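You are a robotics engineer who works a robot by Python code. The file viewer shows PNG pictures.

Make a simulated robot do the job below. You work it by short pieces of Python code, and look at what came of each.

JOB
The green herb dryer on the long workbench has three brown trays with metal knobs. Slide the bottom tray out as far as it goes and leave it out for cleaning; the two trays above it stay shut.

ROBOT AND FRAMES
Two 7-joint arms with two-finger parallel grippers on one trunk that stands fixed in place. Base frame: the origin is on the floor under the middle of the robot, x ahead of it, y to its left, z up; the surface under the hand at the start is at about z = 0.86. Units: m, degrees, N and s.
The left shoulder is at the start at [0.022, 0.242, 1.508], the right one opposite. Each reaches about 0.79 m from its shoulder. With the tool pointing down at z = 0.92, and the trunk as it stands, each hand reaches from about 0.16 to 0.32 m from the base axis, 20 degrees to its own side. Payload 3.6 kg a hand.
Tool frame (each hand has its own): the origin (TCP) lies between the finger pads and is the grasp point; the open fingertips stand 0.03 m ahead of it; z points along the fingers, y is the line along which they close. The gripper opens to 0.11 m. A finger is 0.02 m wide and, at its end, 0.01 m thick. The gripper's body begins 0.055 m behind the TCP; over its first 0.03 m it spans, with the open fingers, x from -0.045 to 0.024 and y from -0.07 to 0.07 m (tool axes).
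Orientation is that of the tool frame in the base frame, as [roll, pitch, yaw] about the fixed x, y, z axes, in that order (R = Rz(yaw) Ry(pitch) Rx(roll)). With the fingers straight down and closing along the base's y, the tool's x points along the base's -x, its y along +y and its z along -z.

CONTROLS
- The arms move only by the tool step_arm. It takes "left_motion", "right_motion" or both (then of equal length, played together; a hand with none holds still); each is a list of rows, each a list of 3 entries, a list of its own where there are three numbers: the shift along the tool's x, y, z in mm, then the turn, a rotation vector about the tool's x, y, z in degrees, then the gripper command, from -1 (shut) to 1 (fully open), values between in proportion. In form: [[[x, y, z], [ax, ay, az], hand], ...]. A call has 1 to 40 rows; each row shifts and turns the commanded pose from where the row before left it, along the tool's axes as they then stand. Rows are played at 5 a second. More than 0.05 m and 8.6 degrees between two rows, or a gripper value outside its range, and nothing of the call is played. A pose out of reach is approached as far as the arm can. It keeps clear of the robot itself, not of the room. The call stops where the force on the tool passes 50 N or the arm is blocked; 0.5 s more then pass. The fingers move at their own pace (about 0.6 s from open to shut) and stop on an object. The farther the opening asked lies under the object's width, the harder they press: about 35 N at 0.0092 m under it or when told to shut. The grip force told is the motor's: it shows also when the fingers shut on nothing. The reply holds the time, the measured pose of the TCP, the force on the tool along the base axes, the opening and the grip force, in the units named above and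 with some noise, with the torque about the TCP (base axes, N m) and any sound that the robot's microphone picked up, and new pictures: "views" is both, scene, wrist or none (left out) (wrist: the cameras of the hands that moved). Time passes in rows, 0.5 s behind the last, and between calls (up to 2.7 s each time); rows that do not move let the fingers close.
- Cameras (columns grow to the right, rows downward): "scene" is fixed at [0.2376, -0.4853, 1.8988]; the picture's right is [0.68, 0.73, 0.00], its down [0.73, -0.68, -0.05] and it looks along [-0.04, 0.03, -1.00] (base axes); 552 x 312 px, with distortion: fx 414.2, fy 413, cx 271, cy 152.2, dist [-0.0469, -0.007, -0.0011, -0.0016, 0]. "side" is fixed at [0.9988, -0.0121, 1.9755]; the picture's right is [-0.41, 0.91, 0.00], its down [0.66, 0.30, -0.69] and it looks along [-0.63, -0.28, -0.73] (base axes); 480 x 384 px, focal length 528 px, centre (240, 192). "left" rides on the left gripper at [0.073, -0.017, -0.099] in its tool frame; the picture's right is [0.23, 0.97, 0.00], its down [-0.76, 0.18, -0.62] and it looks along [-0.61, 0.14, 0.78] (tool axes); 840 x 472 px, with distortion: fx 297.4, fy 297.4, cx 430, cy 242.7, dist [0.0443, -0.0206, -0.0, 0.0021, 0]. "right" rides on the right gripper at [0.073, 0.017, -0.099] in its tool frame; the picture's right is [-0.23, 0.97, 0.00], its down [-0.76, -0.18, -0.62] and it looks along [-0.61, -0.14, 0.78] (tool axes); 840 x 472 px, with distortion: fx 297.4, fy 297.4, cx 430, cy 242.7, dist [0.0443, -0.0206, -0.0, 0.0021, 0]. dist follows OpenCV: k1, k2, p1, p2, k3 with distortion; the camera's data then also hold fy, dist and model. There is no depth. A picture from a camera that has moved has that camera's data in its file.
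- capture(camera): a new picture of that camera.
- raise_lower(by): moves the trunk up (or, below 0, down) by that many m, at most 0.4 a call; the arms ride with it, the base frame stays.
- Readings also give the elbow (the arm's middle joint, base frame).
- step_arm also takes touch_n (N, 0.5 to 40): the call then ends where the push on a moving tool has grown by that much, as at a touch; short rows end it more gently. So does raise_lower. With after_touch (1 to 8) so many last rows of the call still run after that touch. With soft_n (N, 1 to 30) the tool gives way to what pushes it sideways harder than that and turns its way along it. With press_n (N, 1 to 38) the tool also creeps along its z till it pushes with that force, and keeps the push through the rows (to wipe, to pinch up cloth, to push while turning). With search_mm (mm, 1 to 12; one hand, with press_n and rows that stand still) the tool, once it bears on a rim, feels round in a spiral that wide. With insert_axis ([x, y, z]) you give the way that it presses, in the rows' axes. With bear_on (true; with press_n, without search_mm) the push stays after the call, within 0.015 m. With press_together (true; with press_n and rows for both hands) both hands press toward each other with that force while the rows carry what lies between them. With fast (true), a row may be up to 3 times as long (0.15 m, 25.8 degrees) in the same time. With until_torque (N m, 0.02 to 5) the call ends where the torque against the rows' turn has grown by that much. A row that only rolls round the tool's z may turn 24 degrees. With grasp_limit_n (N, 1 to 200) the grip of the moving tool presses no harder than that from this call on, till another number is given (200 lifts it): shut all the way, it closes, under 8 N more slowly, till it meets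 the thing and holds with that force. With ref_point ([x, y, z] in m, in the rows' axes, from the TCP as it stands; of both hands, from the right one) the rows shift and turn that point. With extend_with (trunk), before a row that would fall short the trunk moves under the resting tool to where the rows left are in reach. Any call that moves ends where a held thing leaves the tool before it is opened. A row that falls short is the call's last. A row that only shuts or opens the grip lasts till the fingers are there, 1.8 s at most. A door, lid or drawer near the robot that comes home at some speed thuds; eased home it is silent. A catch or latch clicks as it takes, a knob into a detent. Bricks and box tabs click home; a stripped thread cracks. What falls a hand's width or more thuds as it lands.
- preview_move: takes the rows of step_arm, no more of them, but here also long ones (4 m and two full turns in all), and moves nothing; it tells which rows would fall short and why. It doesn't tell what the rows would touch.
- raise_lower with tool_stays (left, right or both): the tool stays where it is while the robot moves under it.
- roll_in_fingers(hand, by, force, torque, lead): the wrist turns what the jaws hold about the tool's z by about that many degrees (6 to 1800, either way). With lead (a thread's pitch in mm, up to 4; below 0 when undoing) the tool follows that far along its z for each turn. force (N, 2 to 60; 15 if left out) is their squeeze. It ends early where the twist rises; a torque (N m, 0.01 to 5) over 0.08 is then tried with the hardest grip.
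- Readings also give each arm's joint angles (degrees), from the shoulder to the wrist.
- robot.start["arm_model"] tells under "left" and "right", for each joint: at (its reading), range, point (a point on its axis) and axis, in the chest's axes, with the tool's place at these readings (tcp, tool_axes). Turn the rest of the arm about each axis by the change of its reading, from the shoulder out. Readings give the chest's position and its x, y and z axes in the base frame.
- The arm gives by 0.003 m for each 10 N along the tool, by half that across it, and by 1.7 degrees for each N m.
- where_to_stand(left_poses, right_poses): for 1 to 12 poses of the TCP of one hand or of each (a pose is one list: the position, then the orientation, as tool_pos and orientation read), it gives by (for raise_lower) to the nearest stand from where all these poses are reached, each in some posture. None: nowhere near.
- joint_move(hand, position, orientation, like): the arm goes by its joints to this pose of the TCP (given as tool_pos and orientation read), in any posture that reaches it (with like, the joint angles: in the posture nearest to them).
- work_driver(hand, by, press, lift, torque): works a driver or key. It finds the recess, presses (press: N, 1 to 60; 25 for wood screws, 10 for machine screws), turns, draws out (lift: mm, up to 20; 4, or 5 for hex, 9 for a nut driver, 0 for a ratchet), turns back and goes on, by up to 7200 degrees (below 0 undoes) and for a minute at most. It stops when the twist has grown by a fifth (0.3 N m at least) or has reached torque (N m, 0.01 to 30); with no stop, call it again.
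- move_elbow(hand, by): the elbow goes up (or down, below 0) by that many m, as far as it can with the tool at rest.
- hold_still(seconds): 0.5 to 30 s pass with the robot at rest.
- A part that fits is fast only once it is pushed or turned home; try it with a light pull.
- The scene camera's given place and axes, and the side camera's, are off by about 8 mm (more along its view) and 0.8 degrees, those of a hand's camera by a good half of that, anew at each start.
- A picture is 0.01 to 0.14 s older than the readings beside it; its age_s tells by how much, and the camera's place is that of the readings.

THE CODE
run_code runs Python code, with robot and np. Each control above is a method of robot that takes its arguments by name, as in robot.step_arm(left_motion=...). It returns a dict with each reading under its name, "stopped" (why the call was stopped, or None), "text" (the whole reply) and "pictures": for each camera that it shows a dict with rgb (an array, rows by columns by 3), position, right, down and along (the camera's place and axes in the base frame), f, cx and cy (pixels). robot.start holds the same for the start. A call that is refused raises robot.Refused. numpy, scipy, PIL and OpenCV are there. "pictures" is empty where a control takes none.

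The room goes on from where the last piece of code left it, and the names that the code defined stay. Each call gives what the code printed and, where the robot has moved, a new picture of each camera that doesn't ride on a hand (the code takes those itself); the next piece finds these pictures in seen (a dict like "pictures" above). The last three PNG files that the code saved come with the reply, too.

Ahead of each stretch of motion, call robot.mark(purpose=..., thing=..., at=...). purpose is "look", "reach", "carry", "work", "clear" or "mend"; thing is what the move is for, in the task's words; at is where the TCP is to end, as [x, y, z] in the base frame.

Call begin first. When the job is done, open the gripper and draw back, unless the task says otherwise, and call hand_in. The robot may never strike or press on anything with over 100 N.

Request:
begin()

```text
The code runs in /workdir/runs/start0.
clock: 0.0
left_tool_pos: [0.3479, -0.0271, 1.1427]
left_orientation: [-180.0, 0.0, 180.0]
left_wrist_force: [0.0, -0.3, 0.4]
left_wrist_torque: [0.02, 0.04, 0.02]
left_opening: 0.1098
left_grip_force: 0.1
left_joint angles: [81.4, 4.1, -112.7, 92.5, -123.3, 79.6, -110.2]
left_elbow: [0.3278, 0.2381, 1.448]
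right_tool_pos: [0.1337, -0.5794, 1.1441]
right_orientation: [180.0, -0.1, 180.0]
right_wrist_force: [0.0, 0.7, -0.2]
right_wrist_torque: [-0.03, -0.01, 0.01]
right_opening: 0.11
right_grip_force: 0.1
right_joint angles: [42.7, 7.3, 96.4, 109.0, 86.6, 132.4, 18.5]
right_elbow: [0.2281, -0.3083, 1.2796]
trunk travel left (down, up): [-0.621, 0.142]
chest position: [0.0027, -0.0008, 1.5079]
chest axes: [[1.0, 0.0, -0.0053], [0.0, 1.0, 0.0002], [0.0053, -0.0002, 1.0]]
at 0 s; pictures: scene, side
```

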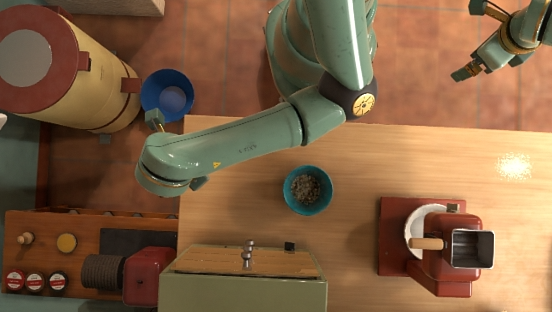

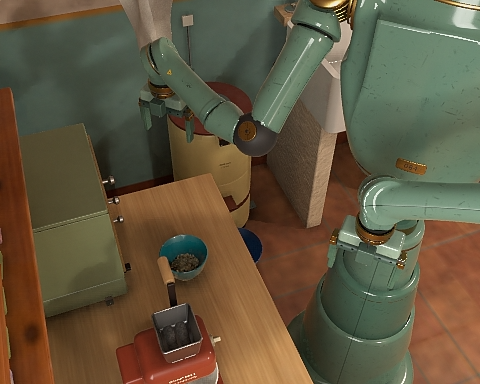

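```python
from PIL import Image
import cv2, json
print(robot.start.keys())
print(robot.start['text'])
for k,p in robot.start['pictures'].items():
    print(k, {a:b for a,b in p.items() if a!='rgb'})
    im=Image.fromarray(p['rgb']); im.resize((im.width*3,im.height*3),Image.LANCZOS).save(f'{k}0.png')
r=robot.capture(camera='right')
print(r['text'])
p=r['pictures']['right']; print({a:b for a,b in p.items() if a!='rgb'})
R0=p
im=Image.fromarray(p['rgb']); im.resize((im.width*2,im.height*2),Image.LANCZOS).save('right0.png')
print(robot.start['arm_model'])
```

```text
dict_keys(['stopped', 'text', 'clock', 'left_tool_pos', 'left_orientation', 'left_wrist_force', 'left_wrist_torque', 'left_opening', 'left_grip_force', 'left_joint angles', 'left_elbow', 'right_tool_pos', 'right_orientation', 'right_wrist_force', 'right_wrist_torque', 'right_opening', 'right_grip_force', 'right_joint angles', 'right_elbow', 'trunk travel left (down, up)', 'chest position', 'chest axes', 'pictures', 'arm_model'])
clock: 0.0
left_tool_pos: [0.3479, -0.0271, 1.1427]
left_orientation: [-180.0, 0.0, 180.0]
left_wrist_force: [0.0, -0.3, 0.4]
left_wrist_torque: [0.02, 0.04, 0.02]
left_opening: 0.1098
left_grip_force: 0.1
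left_joint angles: [81.4, 4.1, -112.7, 92.5, -123.3, 79.6, -110.2]
left_elbow: [0.3278, 0.2381, 1.448]
right_tool_pos: [0.1337, -0.5794, 1.1441]
right_orientation: [180.0, -0.1, 180.0]
right_wrist_force: [0.0, 0.7, -0.2]
right_wrist_torque: [-0.03, -0.01, 0.01]
right_opening: 0.11
right_grip_force: 0.1
right_joint angles: [42.7, 7.3, 96.4, 109.0, 86.6, 132.4, 18.5]
right_elbow: [0.2281, -0.3083, 1.2796]
trunk travel left (down, up): [-0.621, 0.142]
chest position: [0.0027, -0.0008, 1.5079]
chest axes: [[1.0, 0.0, -0.0053], [0.0, 1.0, 0.0002], [0.0053, -0.0002, 1.0]]
scene {'position': array([ 0.2376, -0.4853,  1.8988]), 'right': array([0.6801, 0.7331, 0.    ]), 'down': array([ 0.7322, -0.6794, -0.0478]), 'along': array([-0.035 ,  0.0325, -0.9989]), 'f': 414.2, 'cx': 271.0, 'cy': 152.2, 'fy': 413.0, 'dist': array([-0.0469, -0.007 , -0.0011, -0.0016,  0.    ]), 'model': 'radial', 'age_s': 0.077}
right {'position': array([ 0.0606, -0.5624,  1.2428]), 'right': array([2.269e-01, 9.739e-01, 1.000e-04]), 'down': array([ 0.7618, -0.1776,  0.623 ]), 'along': array([ 0.6068, -0.1413, -0.7822]), 'f': 297.4, 'cx': 430.0, 'cy': 242.7, 'fy': 297.4, 'dist': array([ 0.0443, -0.0206, -0.    ,  0.0021,  0.    ]), 'model': 'radial', 'age_s': 0.037}
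left {'position': array([ 0.2753, -0.0459,  1.241 ]), 'right': array([-0.2276,  0.9738,  0.0016]), 'down': array([0.7614, 0.1769, 0.6236]), 'along': array([ 0.6071,  0.1431, -0.7817]), 'f': 297.4, 'cx': 430.0, 'cy': 242.7, 'fy': 297.4, 'dist': array([ 0.0443, -0.0206, -0.    ,  0.0021,  0.    ]), 'model': 'radial', 'age_s': 0.049}
side {'position': array([ 0.9988, -0.0121,  1.9755]), 'right': array([-0.4098,  0.9122,  0.    ]), 'down': array([ 0.6637,  0.2982, -0.6859]), 'along': array([-0.6257, -0.2811, -0.7277]), 'f': 527.5, 'cx': 240.0, 'cy': 192.0, 'age_s': 0.064}
taken
{'position': array([ 0.0606, -0.5624,  1.2428]), 'right': array([2.269e-01, 9.739e-01, 1.000e-04]), 'down': array([ 0.7618, -0.1776,  0.623 ]), 'along': array([ 0.6068, -0.1413, -0.7822]), 'f': 297.4, 'cx': 430.0, 'cy': 242.7, 'fy': 297.4, 'dist': array([ 0.0443, -0.0206, -0.    ,  0.0021,  0.    ]), 'model': 'radial', 'age_s': 0.037}
{'left': {'at': [81.41, 4.07, -112.75, 92.54, -123.34, 79.65, -110.22], 'range': [[-66.0, 170.0], [-23.0, 147.0], [-147.0, 147.0], [2.0, 144.0], [-164.0, 164.0], [-164.0, 164.0], [-172.0, 172.0]], 'point': [[0.0195, 0.174, 0.0002], [0.0195, 0.242, 0.0002], [0.1118, 0.2486, -0.0137], [0.3274, 0.2373, -0.0576], [0.3528, 0.1532, -0.0979], [0.3456, -0.0274, -0.1733], [0.3459, -0.0274, -0.2283]], 'axis': [[0.0, -1.0, 0.0002], [0.1491, 0.0002, 0.9888], [-0.9863, -0.0709, 0.1487], [-0.1646, 0.3855, -0.9079], [0.0366, 0.9222, 0.3849], [0.8097, 0.2996, 0.5046], [-0.0055, 0.0002, 1.0]], 'slides': [False, False, False, False, False, False, False], 'tcp': [0.3467, -0.0274, -0.3633], 'tool_axes': [[-1.0, -0.0003, -0.0055], [-0.0003, 1.0, -0.0002], [0.0055, -0.0002, -1.0]]}, 'right': {'at': [42.73, 7.32, 96.44, 109.01, 86.63, 132.37, 18.49], 'range': [[-66.0, 170.0], [-23.0, 147.0], [-147.0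, 147.0], [2.0, 144.0], [-164.0, 164.0], [-164.0, 164.0], [-172.0, 172.0]], 'point': [[0.0195, -0.1734, 0.0003], [0.0195, -0.2414, 0.0003], [0.0825, -0.2534, -0.0679], [0.2247, -0.3099, -0.2264], [0.2068, -0.4049, -0.223], [0.1327, -0.5792, -0.1734], [0.1329, -0.5792, -0.2284]], 'axis': [[0.0, -1.0, 0.0002], [-0.7343, -0.0001, -0.6788], [0.6733, -0.1275, -0.7283], [-0.72, 0.1111, -0.685], [-0.3784, -0.8903, 0.2533], [0.2771, -0.8214, -0.4986], [0.0052, -0.0002, -1.0]], 'slides': [False, False, False, False, False, False, False], 'tcp': [0.1337, -0.5793, -0.3634], 'tool_axes': [[-1.0, 0.0001, -0.0052], [0.0001, 1.0, -0.0002], [0.0052, -0.0002, -1.0]]}}
at 0 s; pictures: scene0.png, side0.png, right0.png
```

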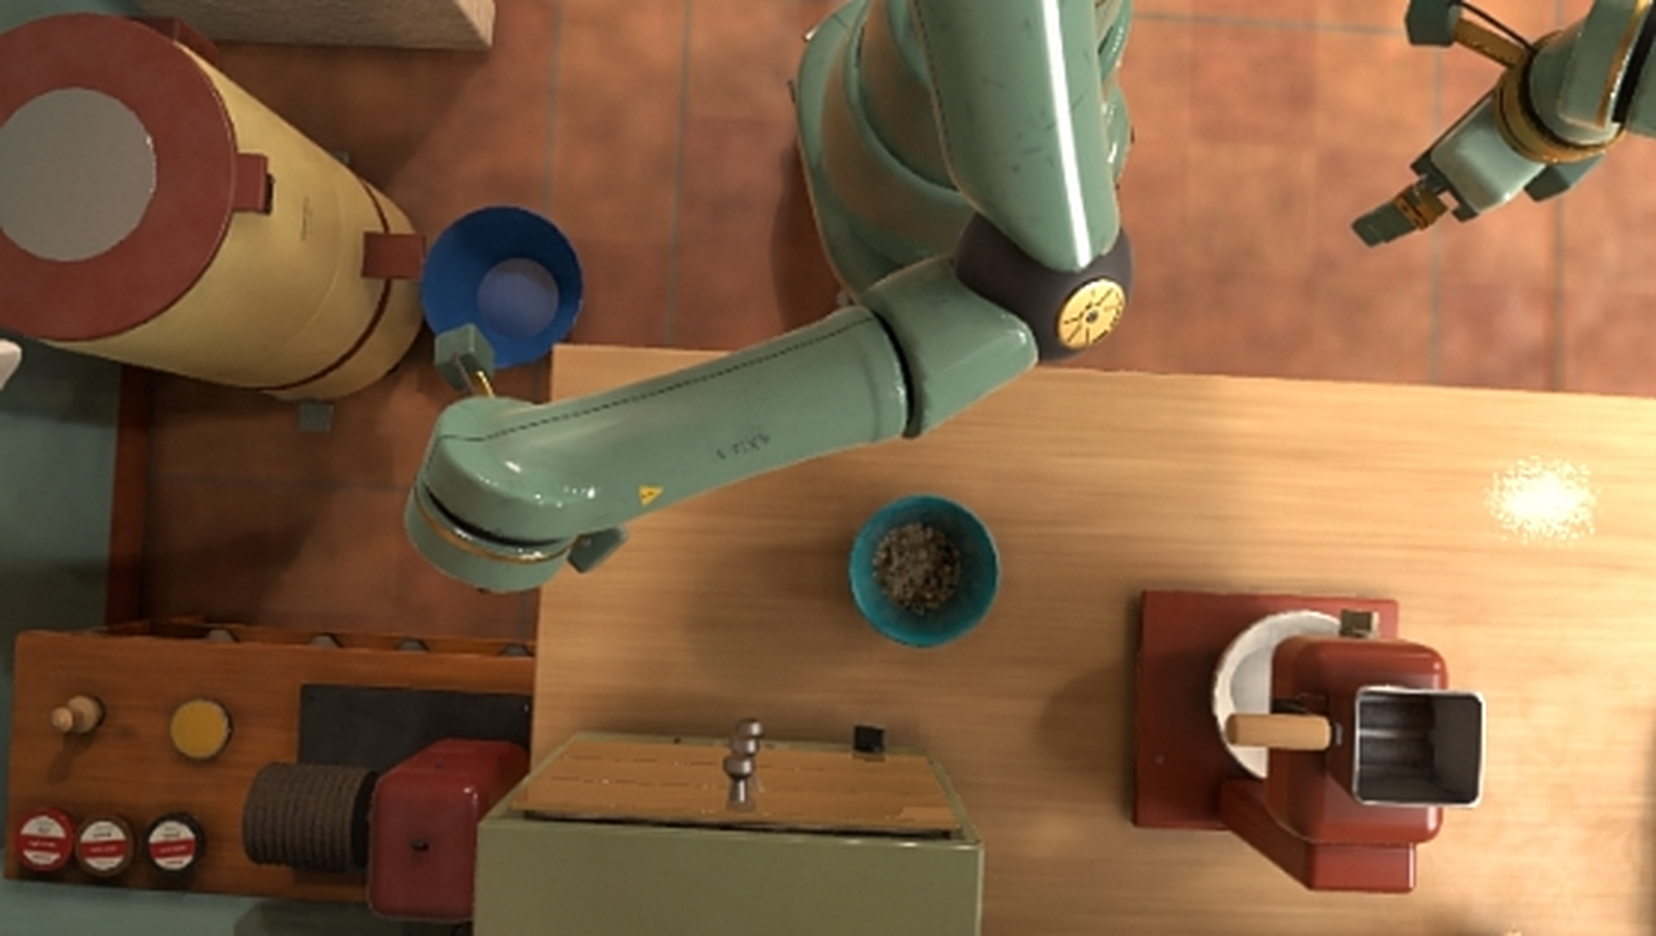

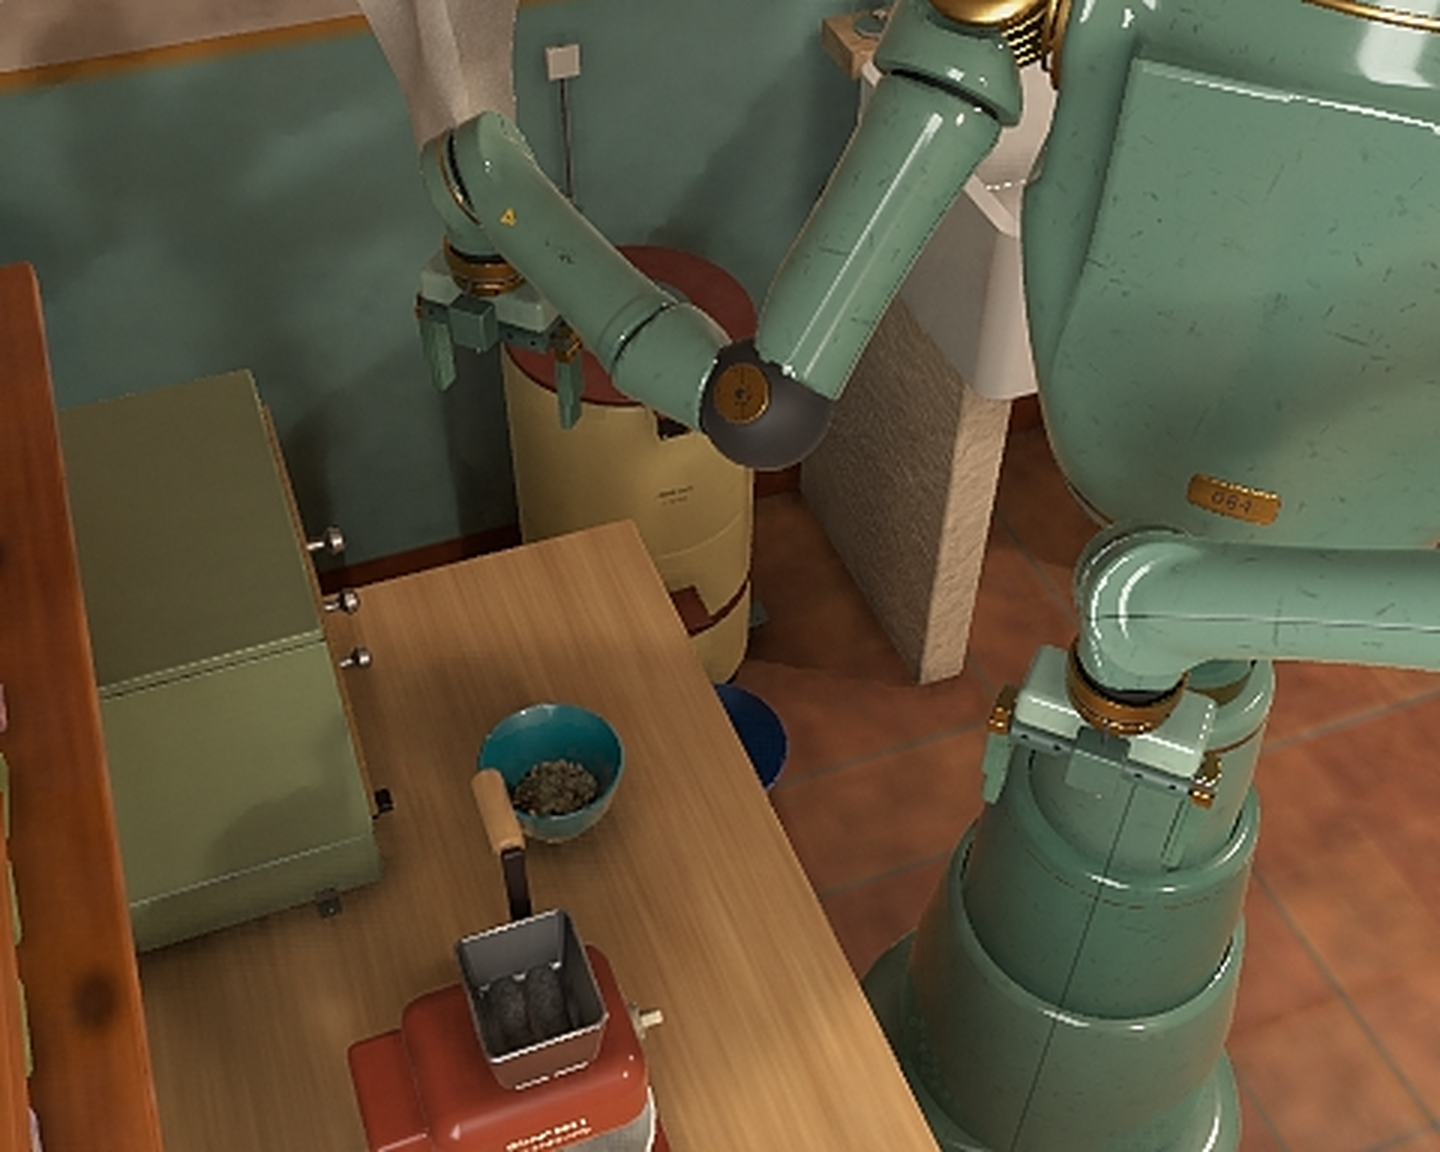

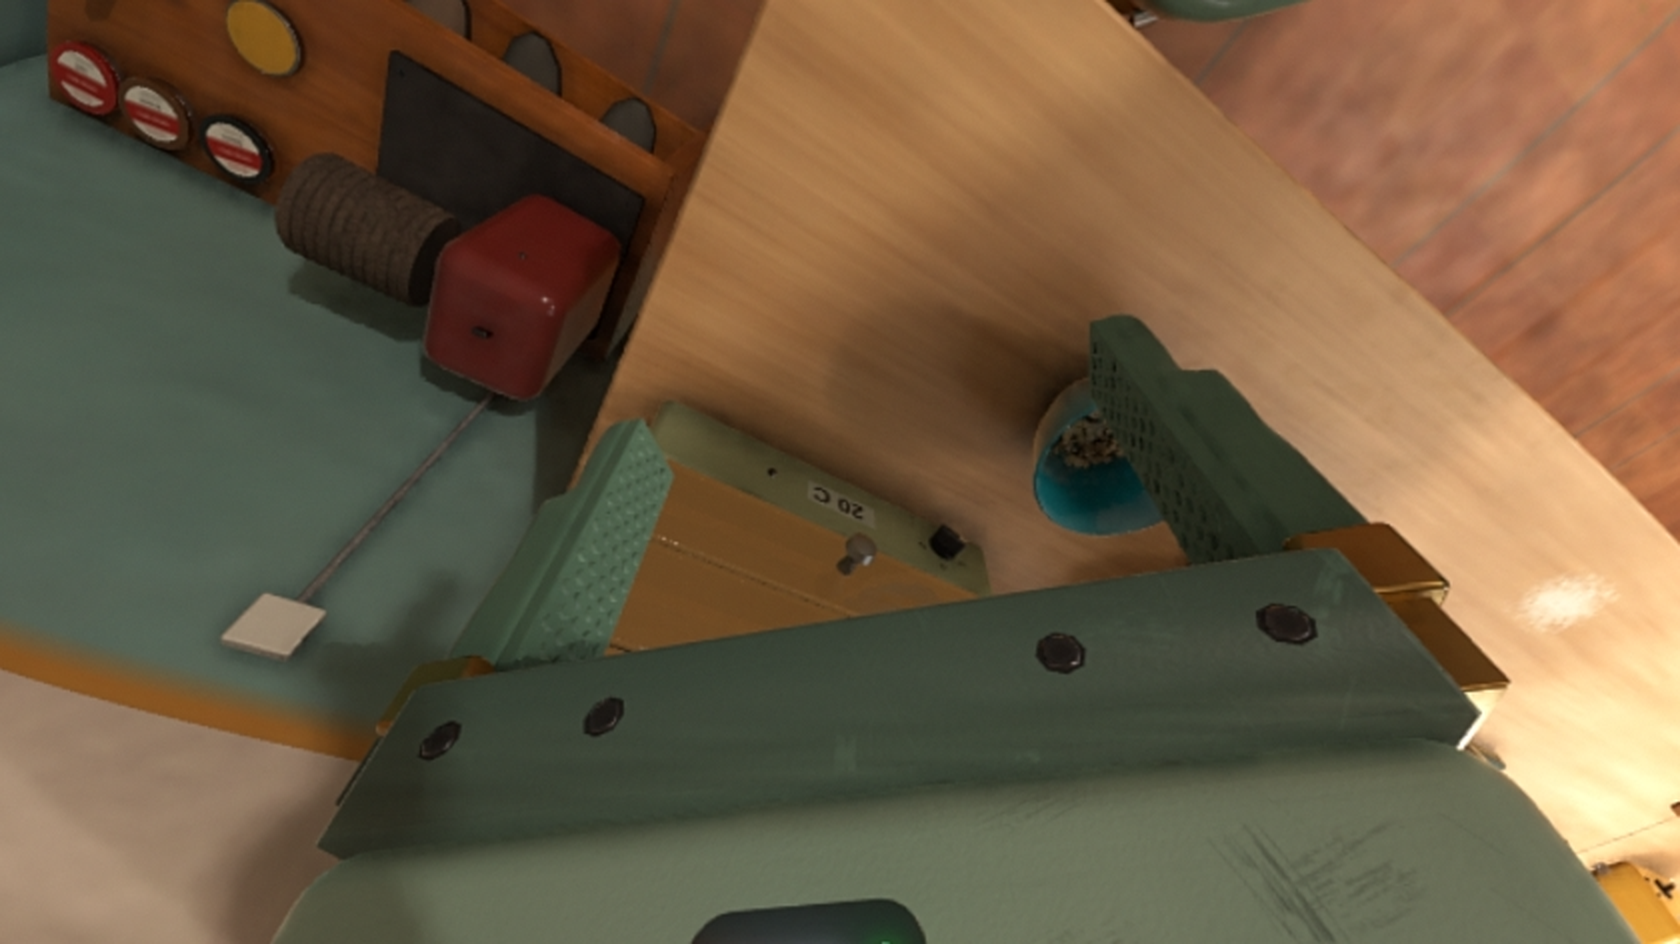

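```python
P=dict(robot.start['pictures'])
def crop(p,x0,y0,x1,y1,s,name,grid=10):
    im=Image.fromarray(p['rgb']).crop((x0,y0,x1,y1)).resize(((x1-x0)*s,(y1-y0)*s),Image.BICUBIC)
    a=np.array(im).copy()
    # ticks : pixel centre u -> (u-x0+0.5)*s
    for u in range((x0//grid+1)*grid,x1,grid):
        X=int((u-x0+0.5)*s); cv2.line(a,(X,0),(X,8),(255,255,0),1); cv2.putText(a,str(u),(X-12,20),0,0.38,(255,255,0),1)
    for v in range((y0//grid+1)*grid,y1,grid):
        Y=int((v-y0+0.5)*s); cv2.line(a,(0,Y),(8,Y),(255,255,0),1); cv2.putText(a,str(v),(10,Y+4),0,0.38,(255,255,0),1)
    Image.fromarray(a).save(name)
def avg(cam,n=6):
    ps=[robot.capture(camera=cam)['pictures'][cam] for _ in range(n)]
    p=dict(ps[-1]); p['rgb']=np.mean([q['rgb'].astype(float) for q in ps],0).round().astype(np.uint8); return p
for c in ['scene','side','right']:
    P[c]=avg(c,3)
crop(P['scene'],150,150,350,312,8,'a.png')
crop(P['side'],60,110,230,320,6,'b.png')
crop(P['right'],300,150,620,340,5,'c.png')
```

```text
at 0 s; pictures: a.png, b.png, c.png
```

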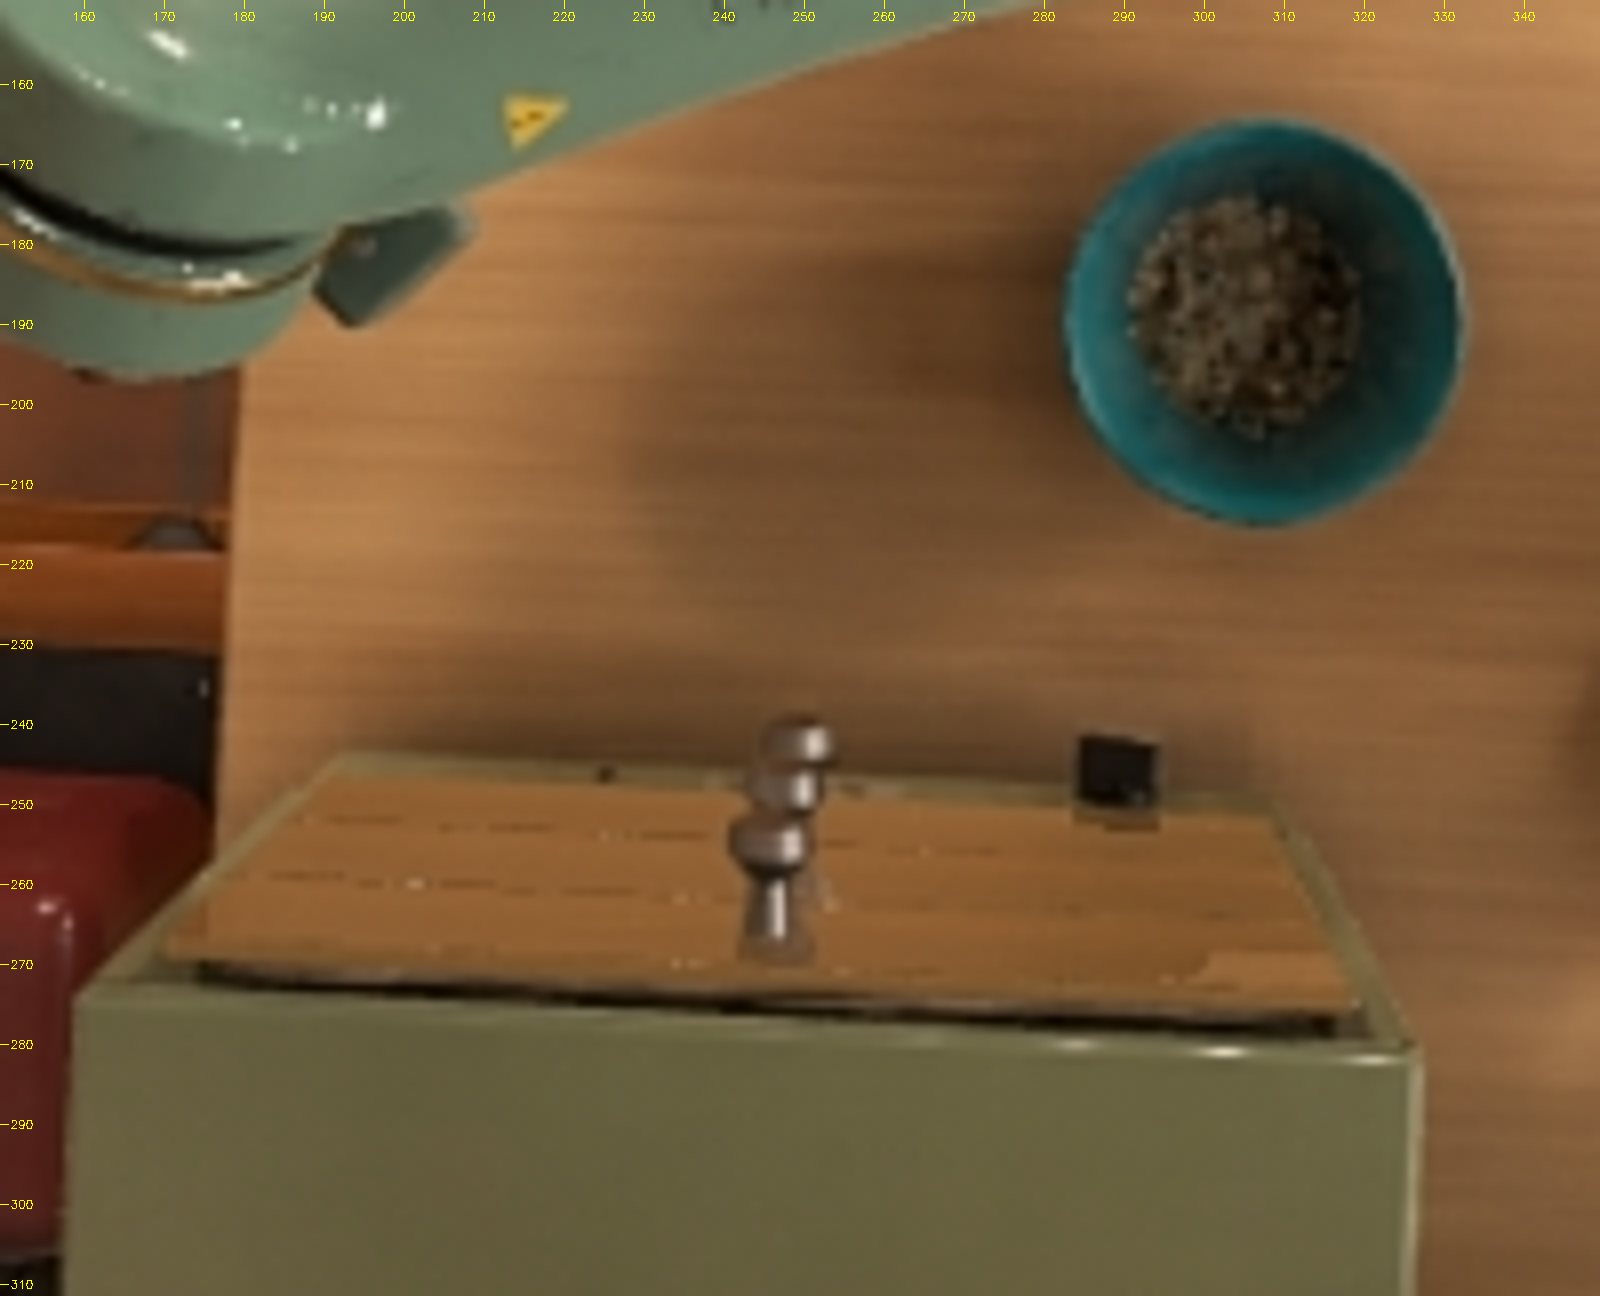

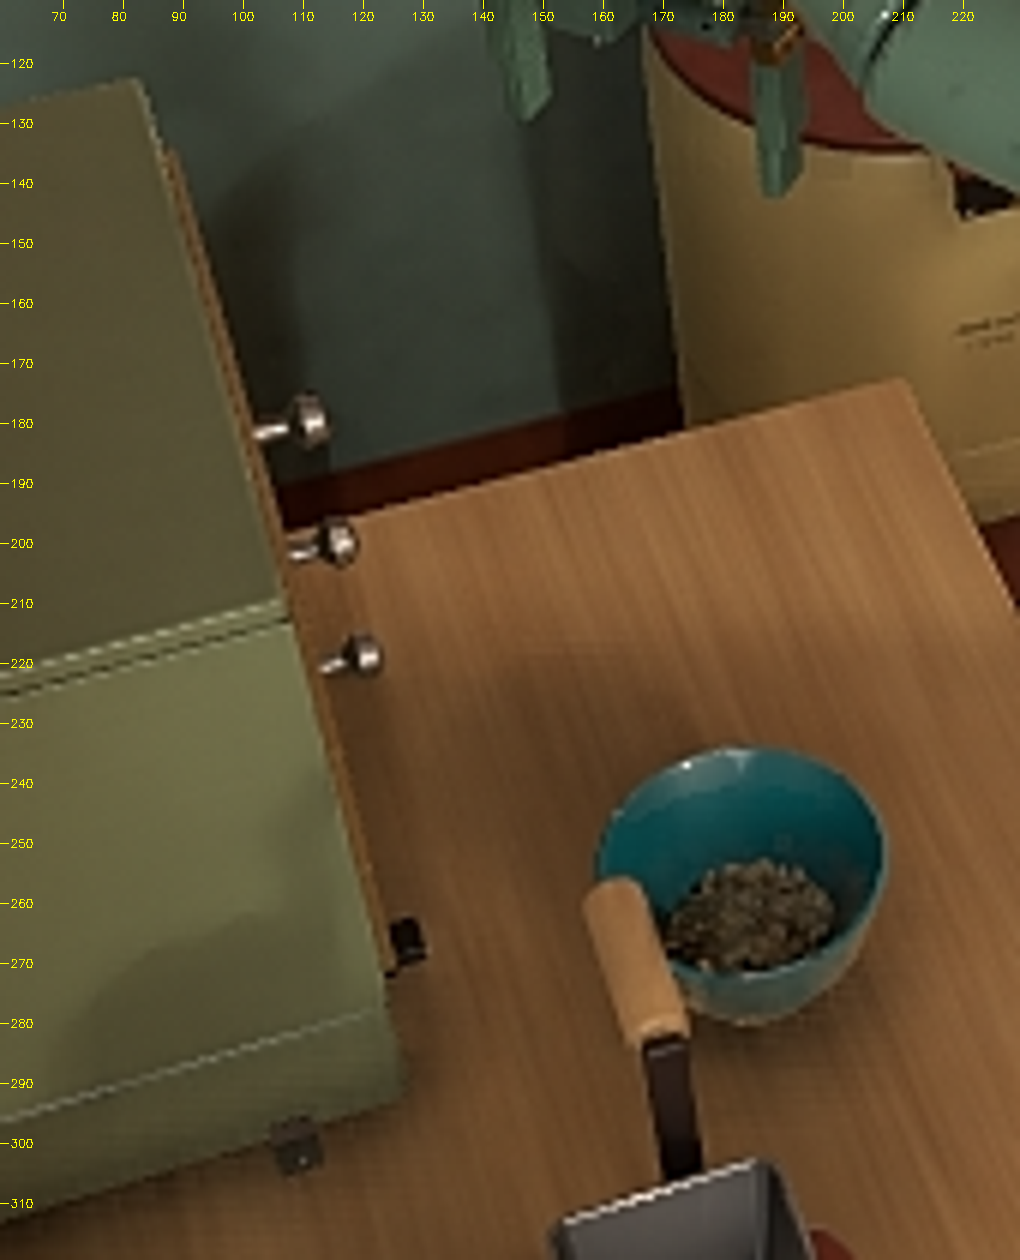

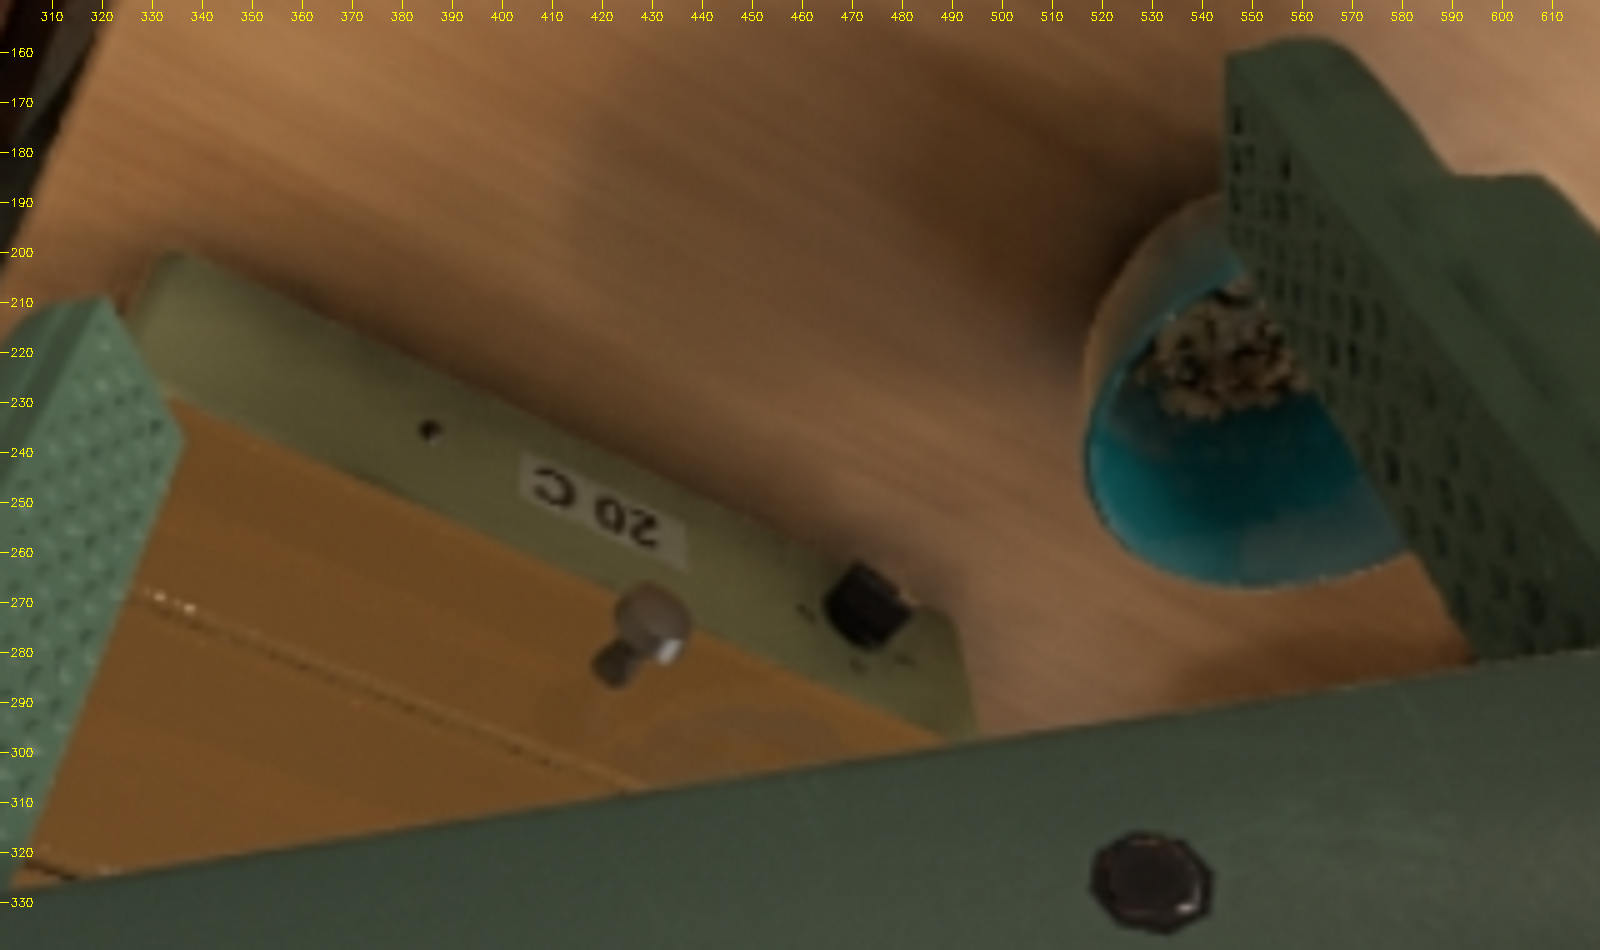

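```python
def K(p): return np.array([[p['f'],0,p['cx']],[0,p.get('fy',p['f']),p['cy']],[0,0,1.]])
def D(p): return np.array(p.get('dist',np.zeros(5)),float)
def Rc(p): return np.array([p['right'],p['down'],p['along']],float)
def ray(p,u,v):
    x=cv2.undistortPoints(np.array([[[u,v]]],float),K(p),D(p))[0,0]
    d=Rc(p).T@np.array([x[0],x[1],1]); return np.array(p['position'],float),d/np.linalg.norm(d)
def proj(p,X):
    X=np.atleast_2d(X); c=(X-p['position'])@Rc(p).T
    return cv2.projectPoints(c.reshape(-1,1,3),np.zeros(3),np.zeros(3),K(p),D(p))[0].reshape(-1,2)
def onz(p,u,v,z):
    o,d=ray(p,u,v); return o+d*(z-o[2])/d[2]
def tri(*obs):
    A=np.zeros((3,3));b=np.zeros(3);rs=[]
    for p,u,v in obs:
        o,d=ray(p,u,v);M=np.eye(3)-np.outer(d,d);A+=M;b+=M@o;rs.append((o,M))
    X=np.linalg.solve(A,b); return X.round(4),[round(float(np.linalg.norm(M@(X-o))),4) for o,M in rs]
S,Sd,Rr=P['scene'],P['side'],P['right']
np.set_printoptions(suppress=True,precision=4)
print('knob bottom',tri((S,249.3,242.5),(Sd,120.5,218.6),(Rr,430.3,274.3)))
print('knob bottom s/s',tri((S,249.3,242.5),(Sd,120.5,218.6)))
print('knob bottom s/r',tri((S,249.3,242.5),(Rr,430.3,274.3)))
print('knob bottom sd/r',tri((Sd,120.5,218.6),(Rr,430.3,274.3)))
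print('knob mid',tri((S,247.7,248.2),(Sd,116.2,200)))
print('knob top',tri((S,245.6,255),(Sd,111.3,179.6)))
print('dial',tri((S,289.3,246),(Sd,127.3,266.3),(Rr,473,270.5)))
print('top corner L',tri((S,159,274),(Sd,82.5,122.5)))
print('top corner R',tri((S,327,280.5),(Sd,107,209.5)))
print('bot corner L',tri((S,192,243.5),(Rr,334,199)))
print('bot corner R',tri((S,307,248.5),(Sd,127,292),(Rr,490,272)))
print('bench corner',tri((S,184.5,114.5),(Sd,210,172.5)))
print('bowl rim centre',tri((S,307.7,189.8),(Sd,183,253)))
print('tray top L', tri((S,169.5,269.3),(Sd,88.5,134.5)))
print('tray bot L', tri((S,191,246.5),(Rr,332,228)))
print('tray bot R', tri((S,308,251.7),(Sd,125.5,271)))
for c in ['scene','side']:
    print(c,proj(P[c],np.array([[0.1337,-0.5794-0.06,1.1141],[0.1337,-0.5794+0.06,1.1141],[0.3479,-0.0271-0.06,1.1127],[0.3479,-0.0271+0.06,1.1127]])))
P['left']=avg('left',3)
im=Image.fromarray(P['left']['rgb']); im.resize((im.width*2,im.height*2),Image.LANCZOS).save('left0.png')
```

```text
knob bottom (array([ 0.329 , -0.6314,  0.962 ]), [0.0082, 0.0108, 0.0067])
knob bottom s/s (array([ 0.3263, -0.6375,  0.9542]), [0.0084, 0.0084])
knob bottom s/r (array([ 0.3202, -0.625 ,  0.9727]), [0.0025, 0.0025])
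knob bottom sd/r (array([ 0.3351, -0.6322,  0.9618]), [0.0075, 0.0075])
knob mid (array([ 0.3262, -0.6369,  1.0242]), [0.0079, 0.0079])
knob top (array([ 0.3261, -0.6368,  1.0948]), [0.0075, 0.0075])
dial (array([ 0.4068, -0.5767,  0.8886]), [0.0071, 0.0095, 0.0059])
top corner L (array([ 0.24  , -0.7625,  1.1589]), [0.0083, 0.0083])
top corner R (array([ 0.4513, -0.5503,  1.1587]), [0.0076, 0.0076])
bot corner L (array([ 0.2362, -0.7443,  0.8778]), [0.0028, 0.0028])
bot corner R (array([ 0.4508, -0.5513,  0.8534]), [0.0104, 0.0135, 0.009])
bench corner (array([-0.0143, -0.556 ,  0.848 ]), [0.0106, 0.0106])
bowl rim centre (array([ 0.3324, -0.4576,  0.917 ]), [0.0085, 0.0085])
tray top L (array([ 0.2456, -0.7509,  1.1299]), [0.0062, 0.0062])
tray bot L (array([ 0.2404, -0.7321,  0.9454]), [0.0041, 0.0041])
tray bot R (array([ 0.4392, -0.5565,  0.92  ]), [0.0085, 0.0085])
scene [[173.9835 186.9926]
 [220.6168 144.1076]
 [459.644   73.9975]
 [501.6807  33.6956]]
side [[154.5837 125.1464]
 [196.4388 137.827 ]
 [339.0483 260.6349]
 [398.7888 281.3602]]
at 0 s; pictures: left0.png
```

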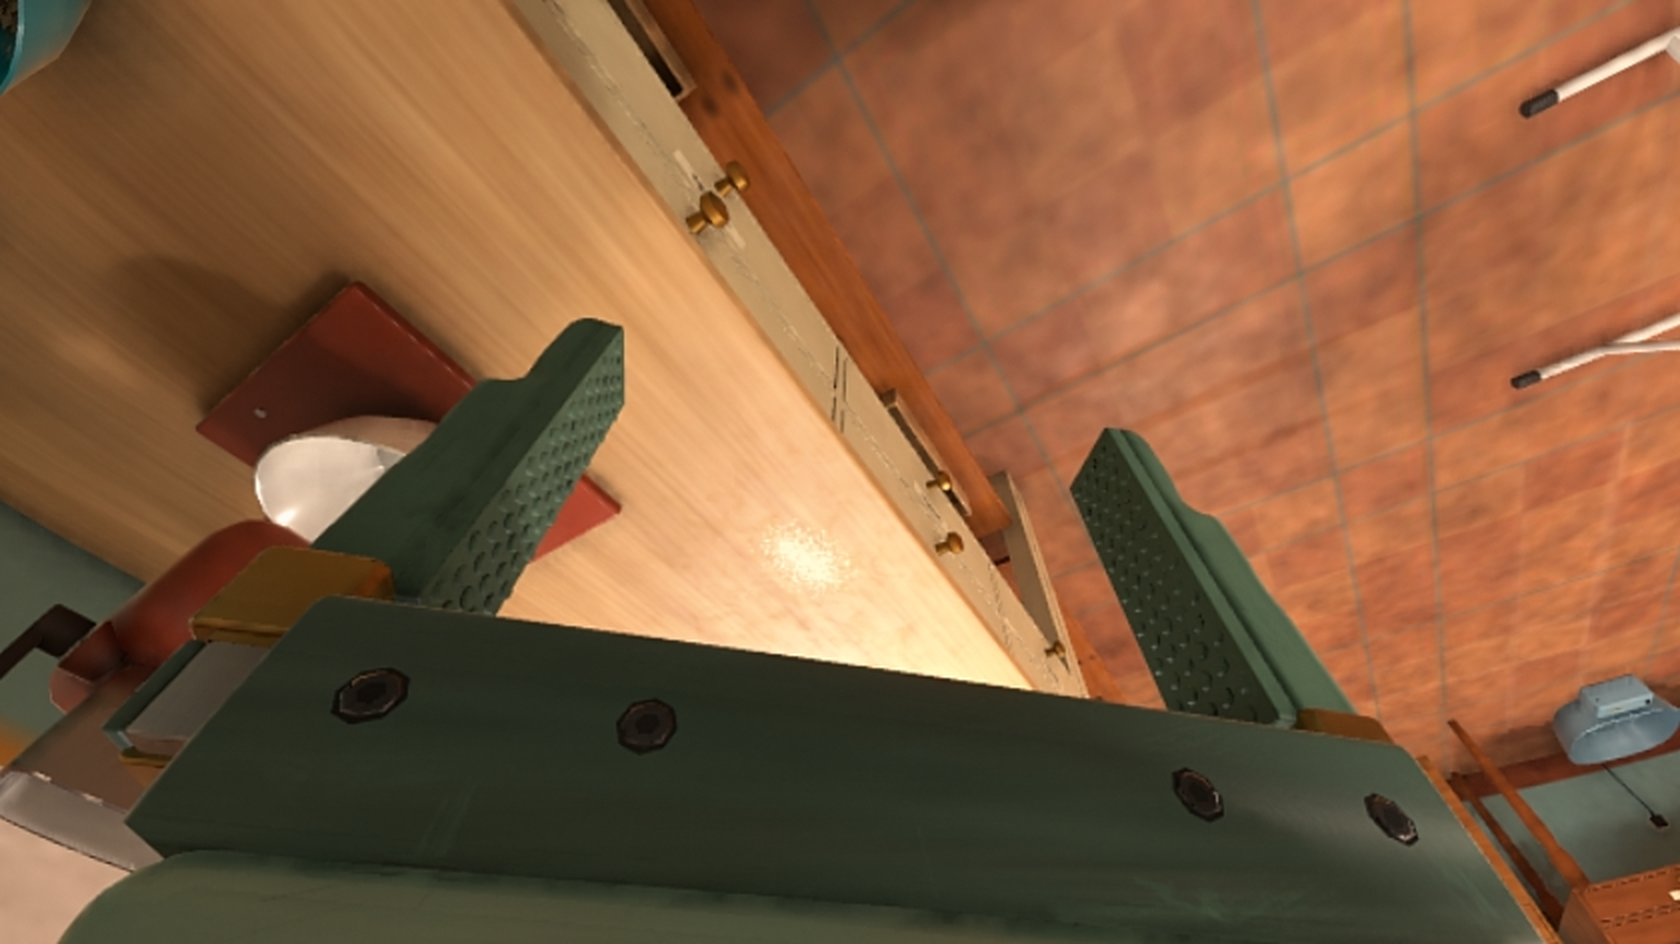

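```python
crop(P['side'],125,70,215,155,12,'a.png',5)
crop(P['side'],315,205,425,300,11,'b.png',5)
crop(P['scene'],440,0,552,95,11,'c.png',5)
```

```text
at 0 s; pictures: a.png, b.png, c.png
```

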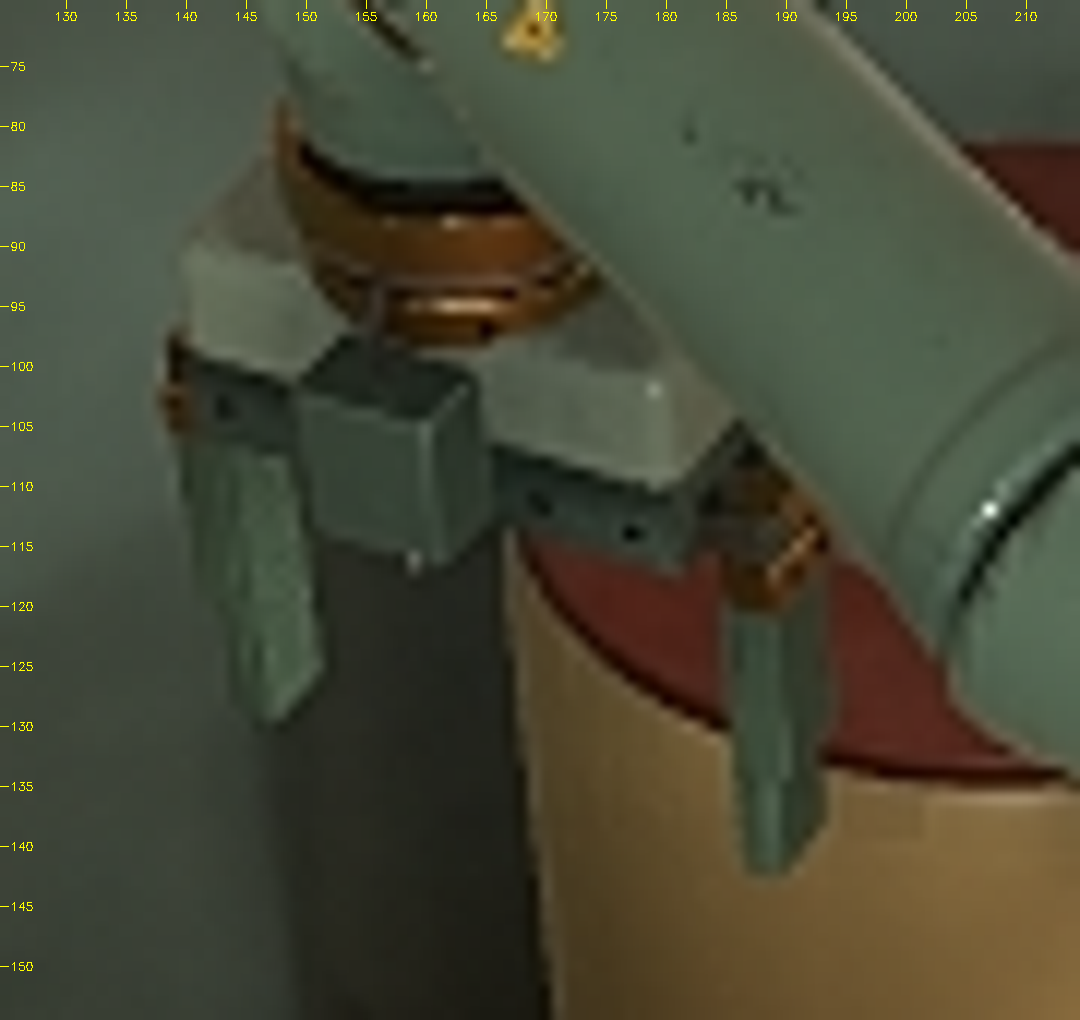

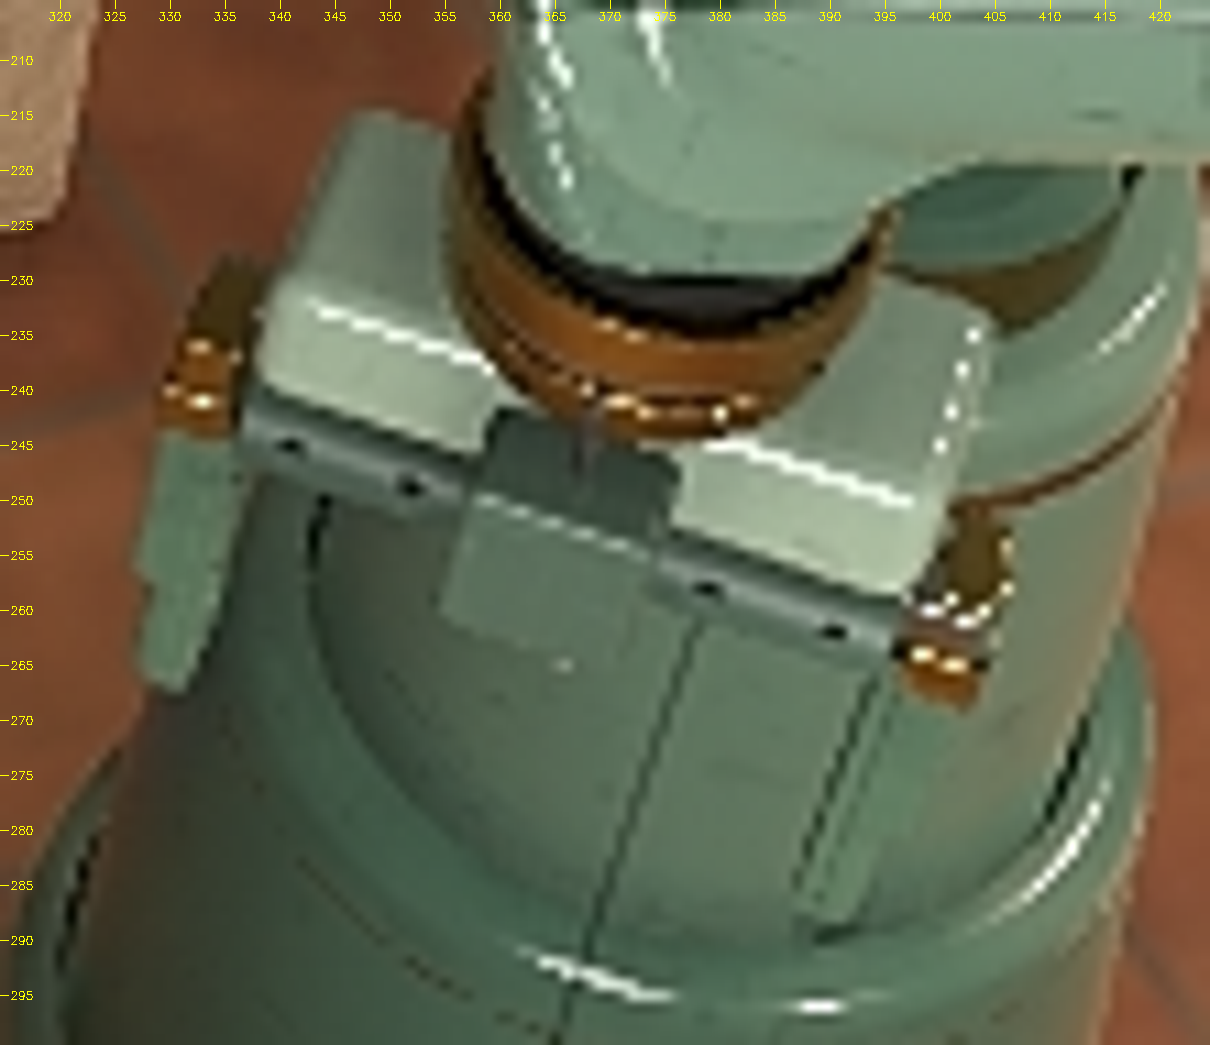

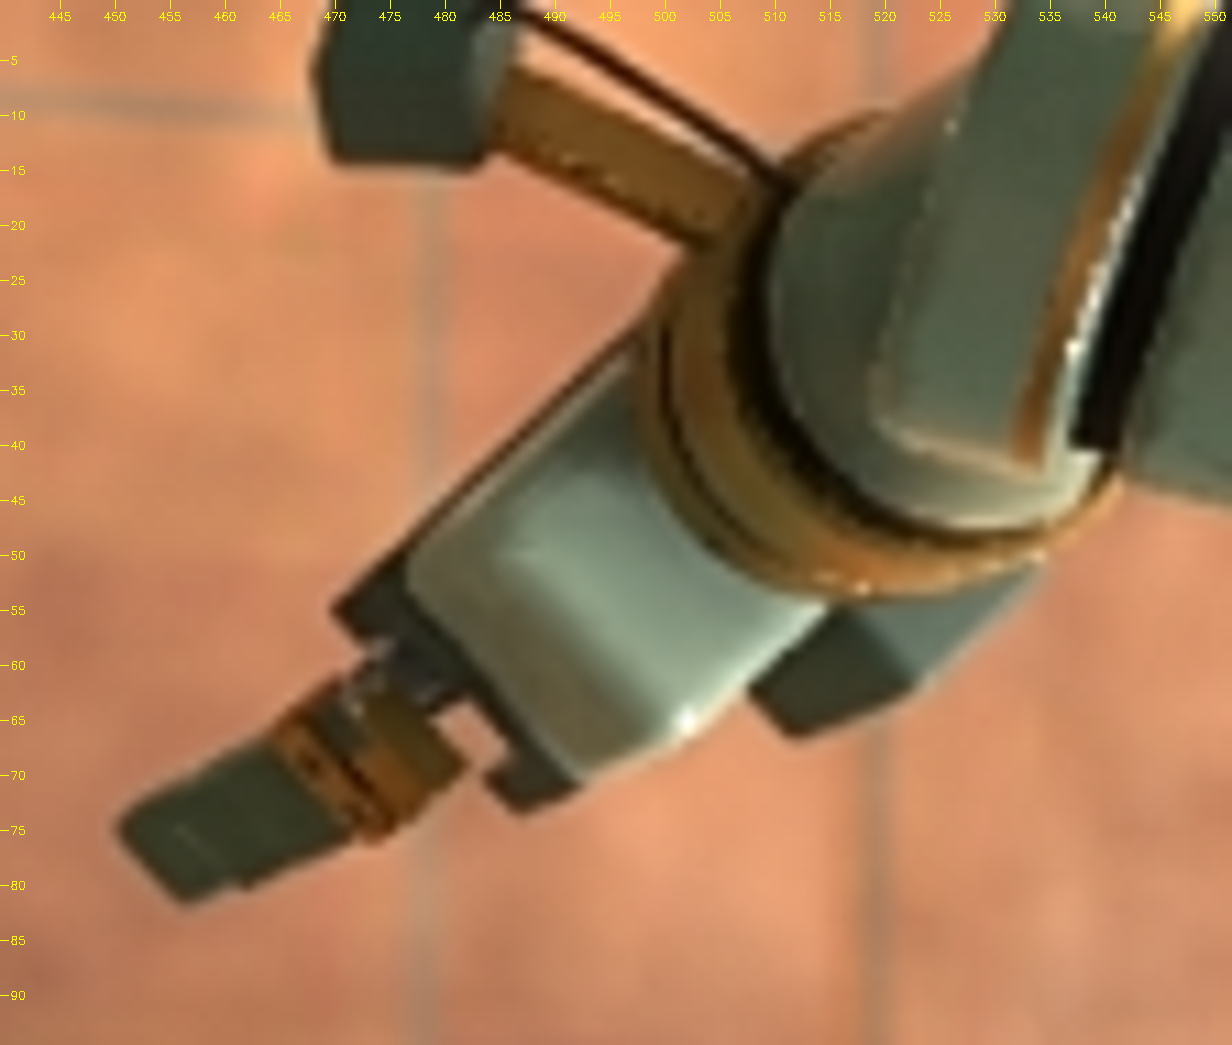

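```python
def bright(p,g=1.6):
    q=dict(p); q['rgb']=np.clip(p['rgb'].astype(float)*g,0,255).astype(np.uint8); return q
crop(bright(P['side']),100,200,215,310,12,'a.png',5)
crop(bright(P['right']),400,180,600,320,8,'b.png',5)
crop(bright(P['scene'],1.3),230,155,345,290,10,'c.png',5)
```

```text
at 0 s; pictures: a.png, b.png, c.png
```

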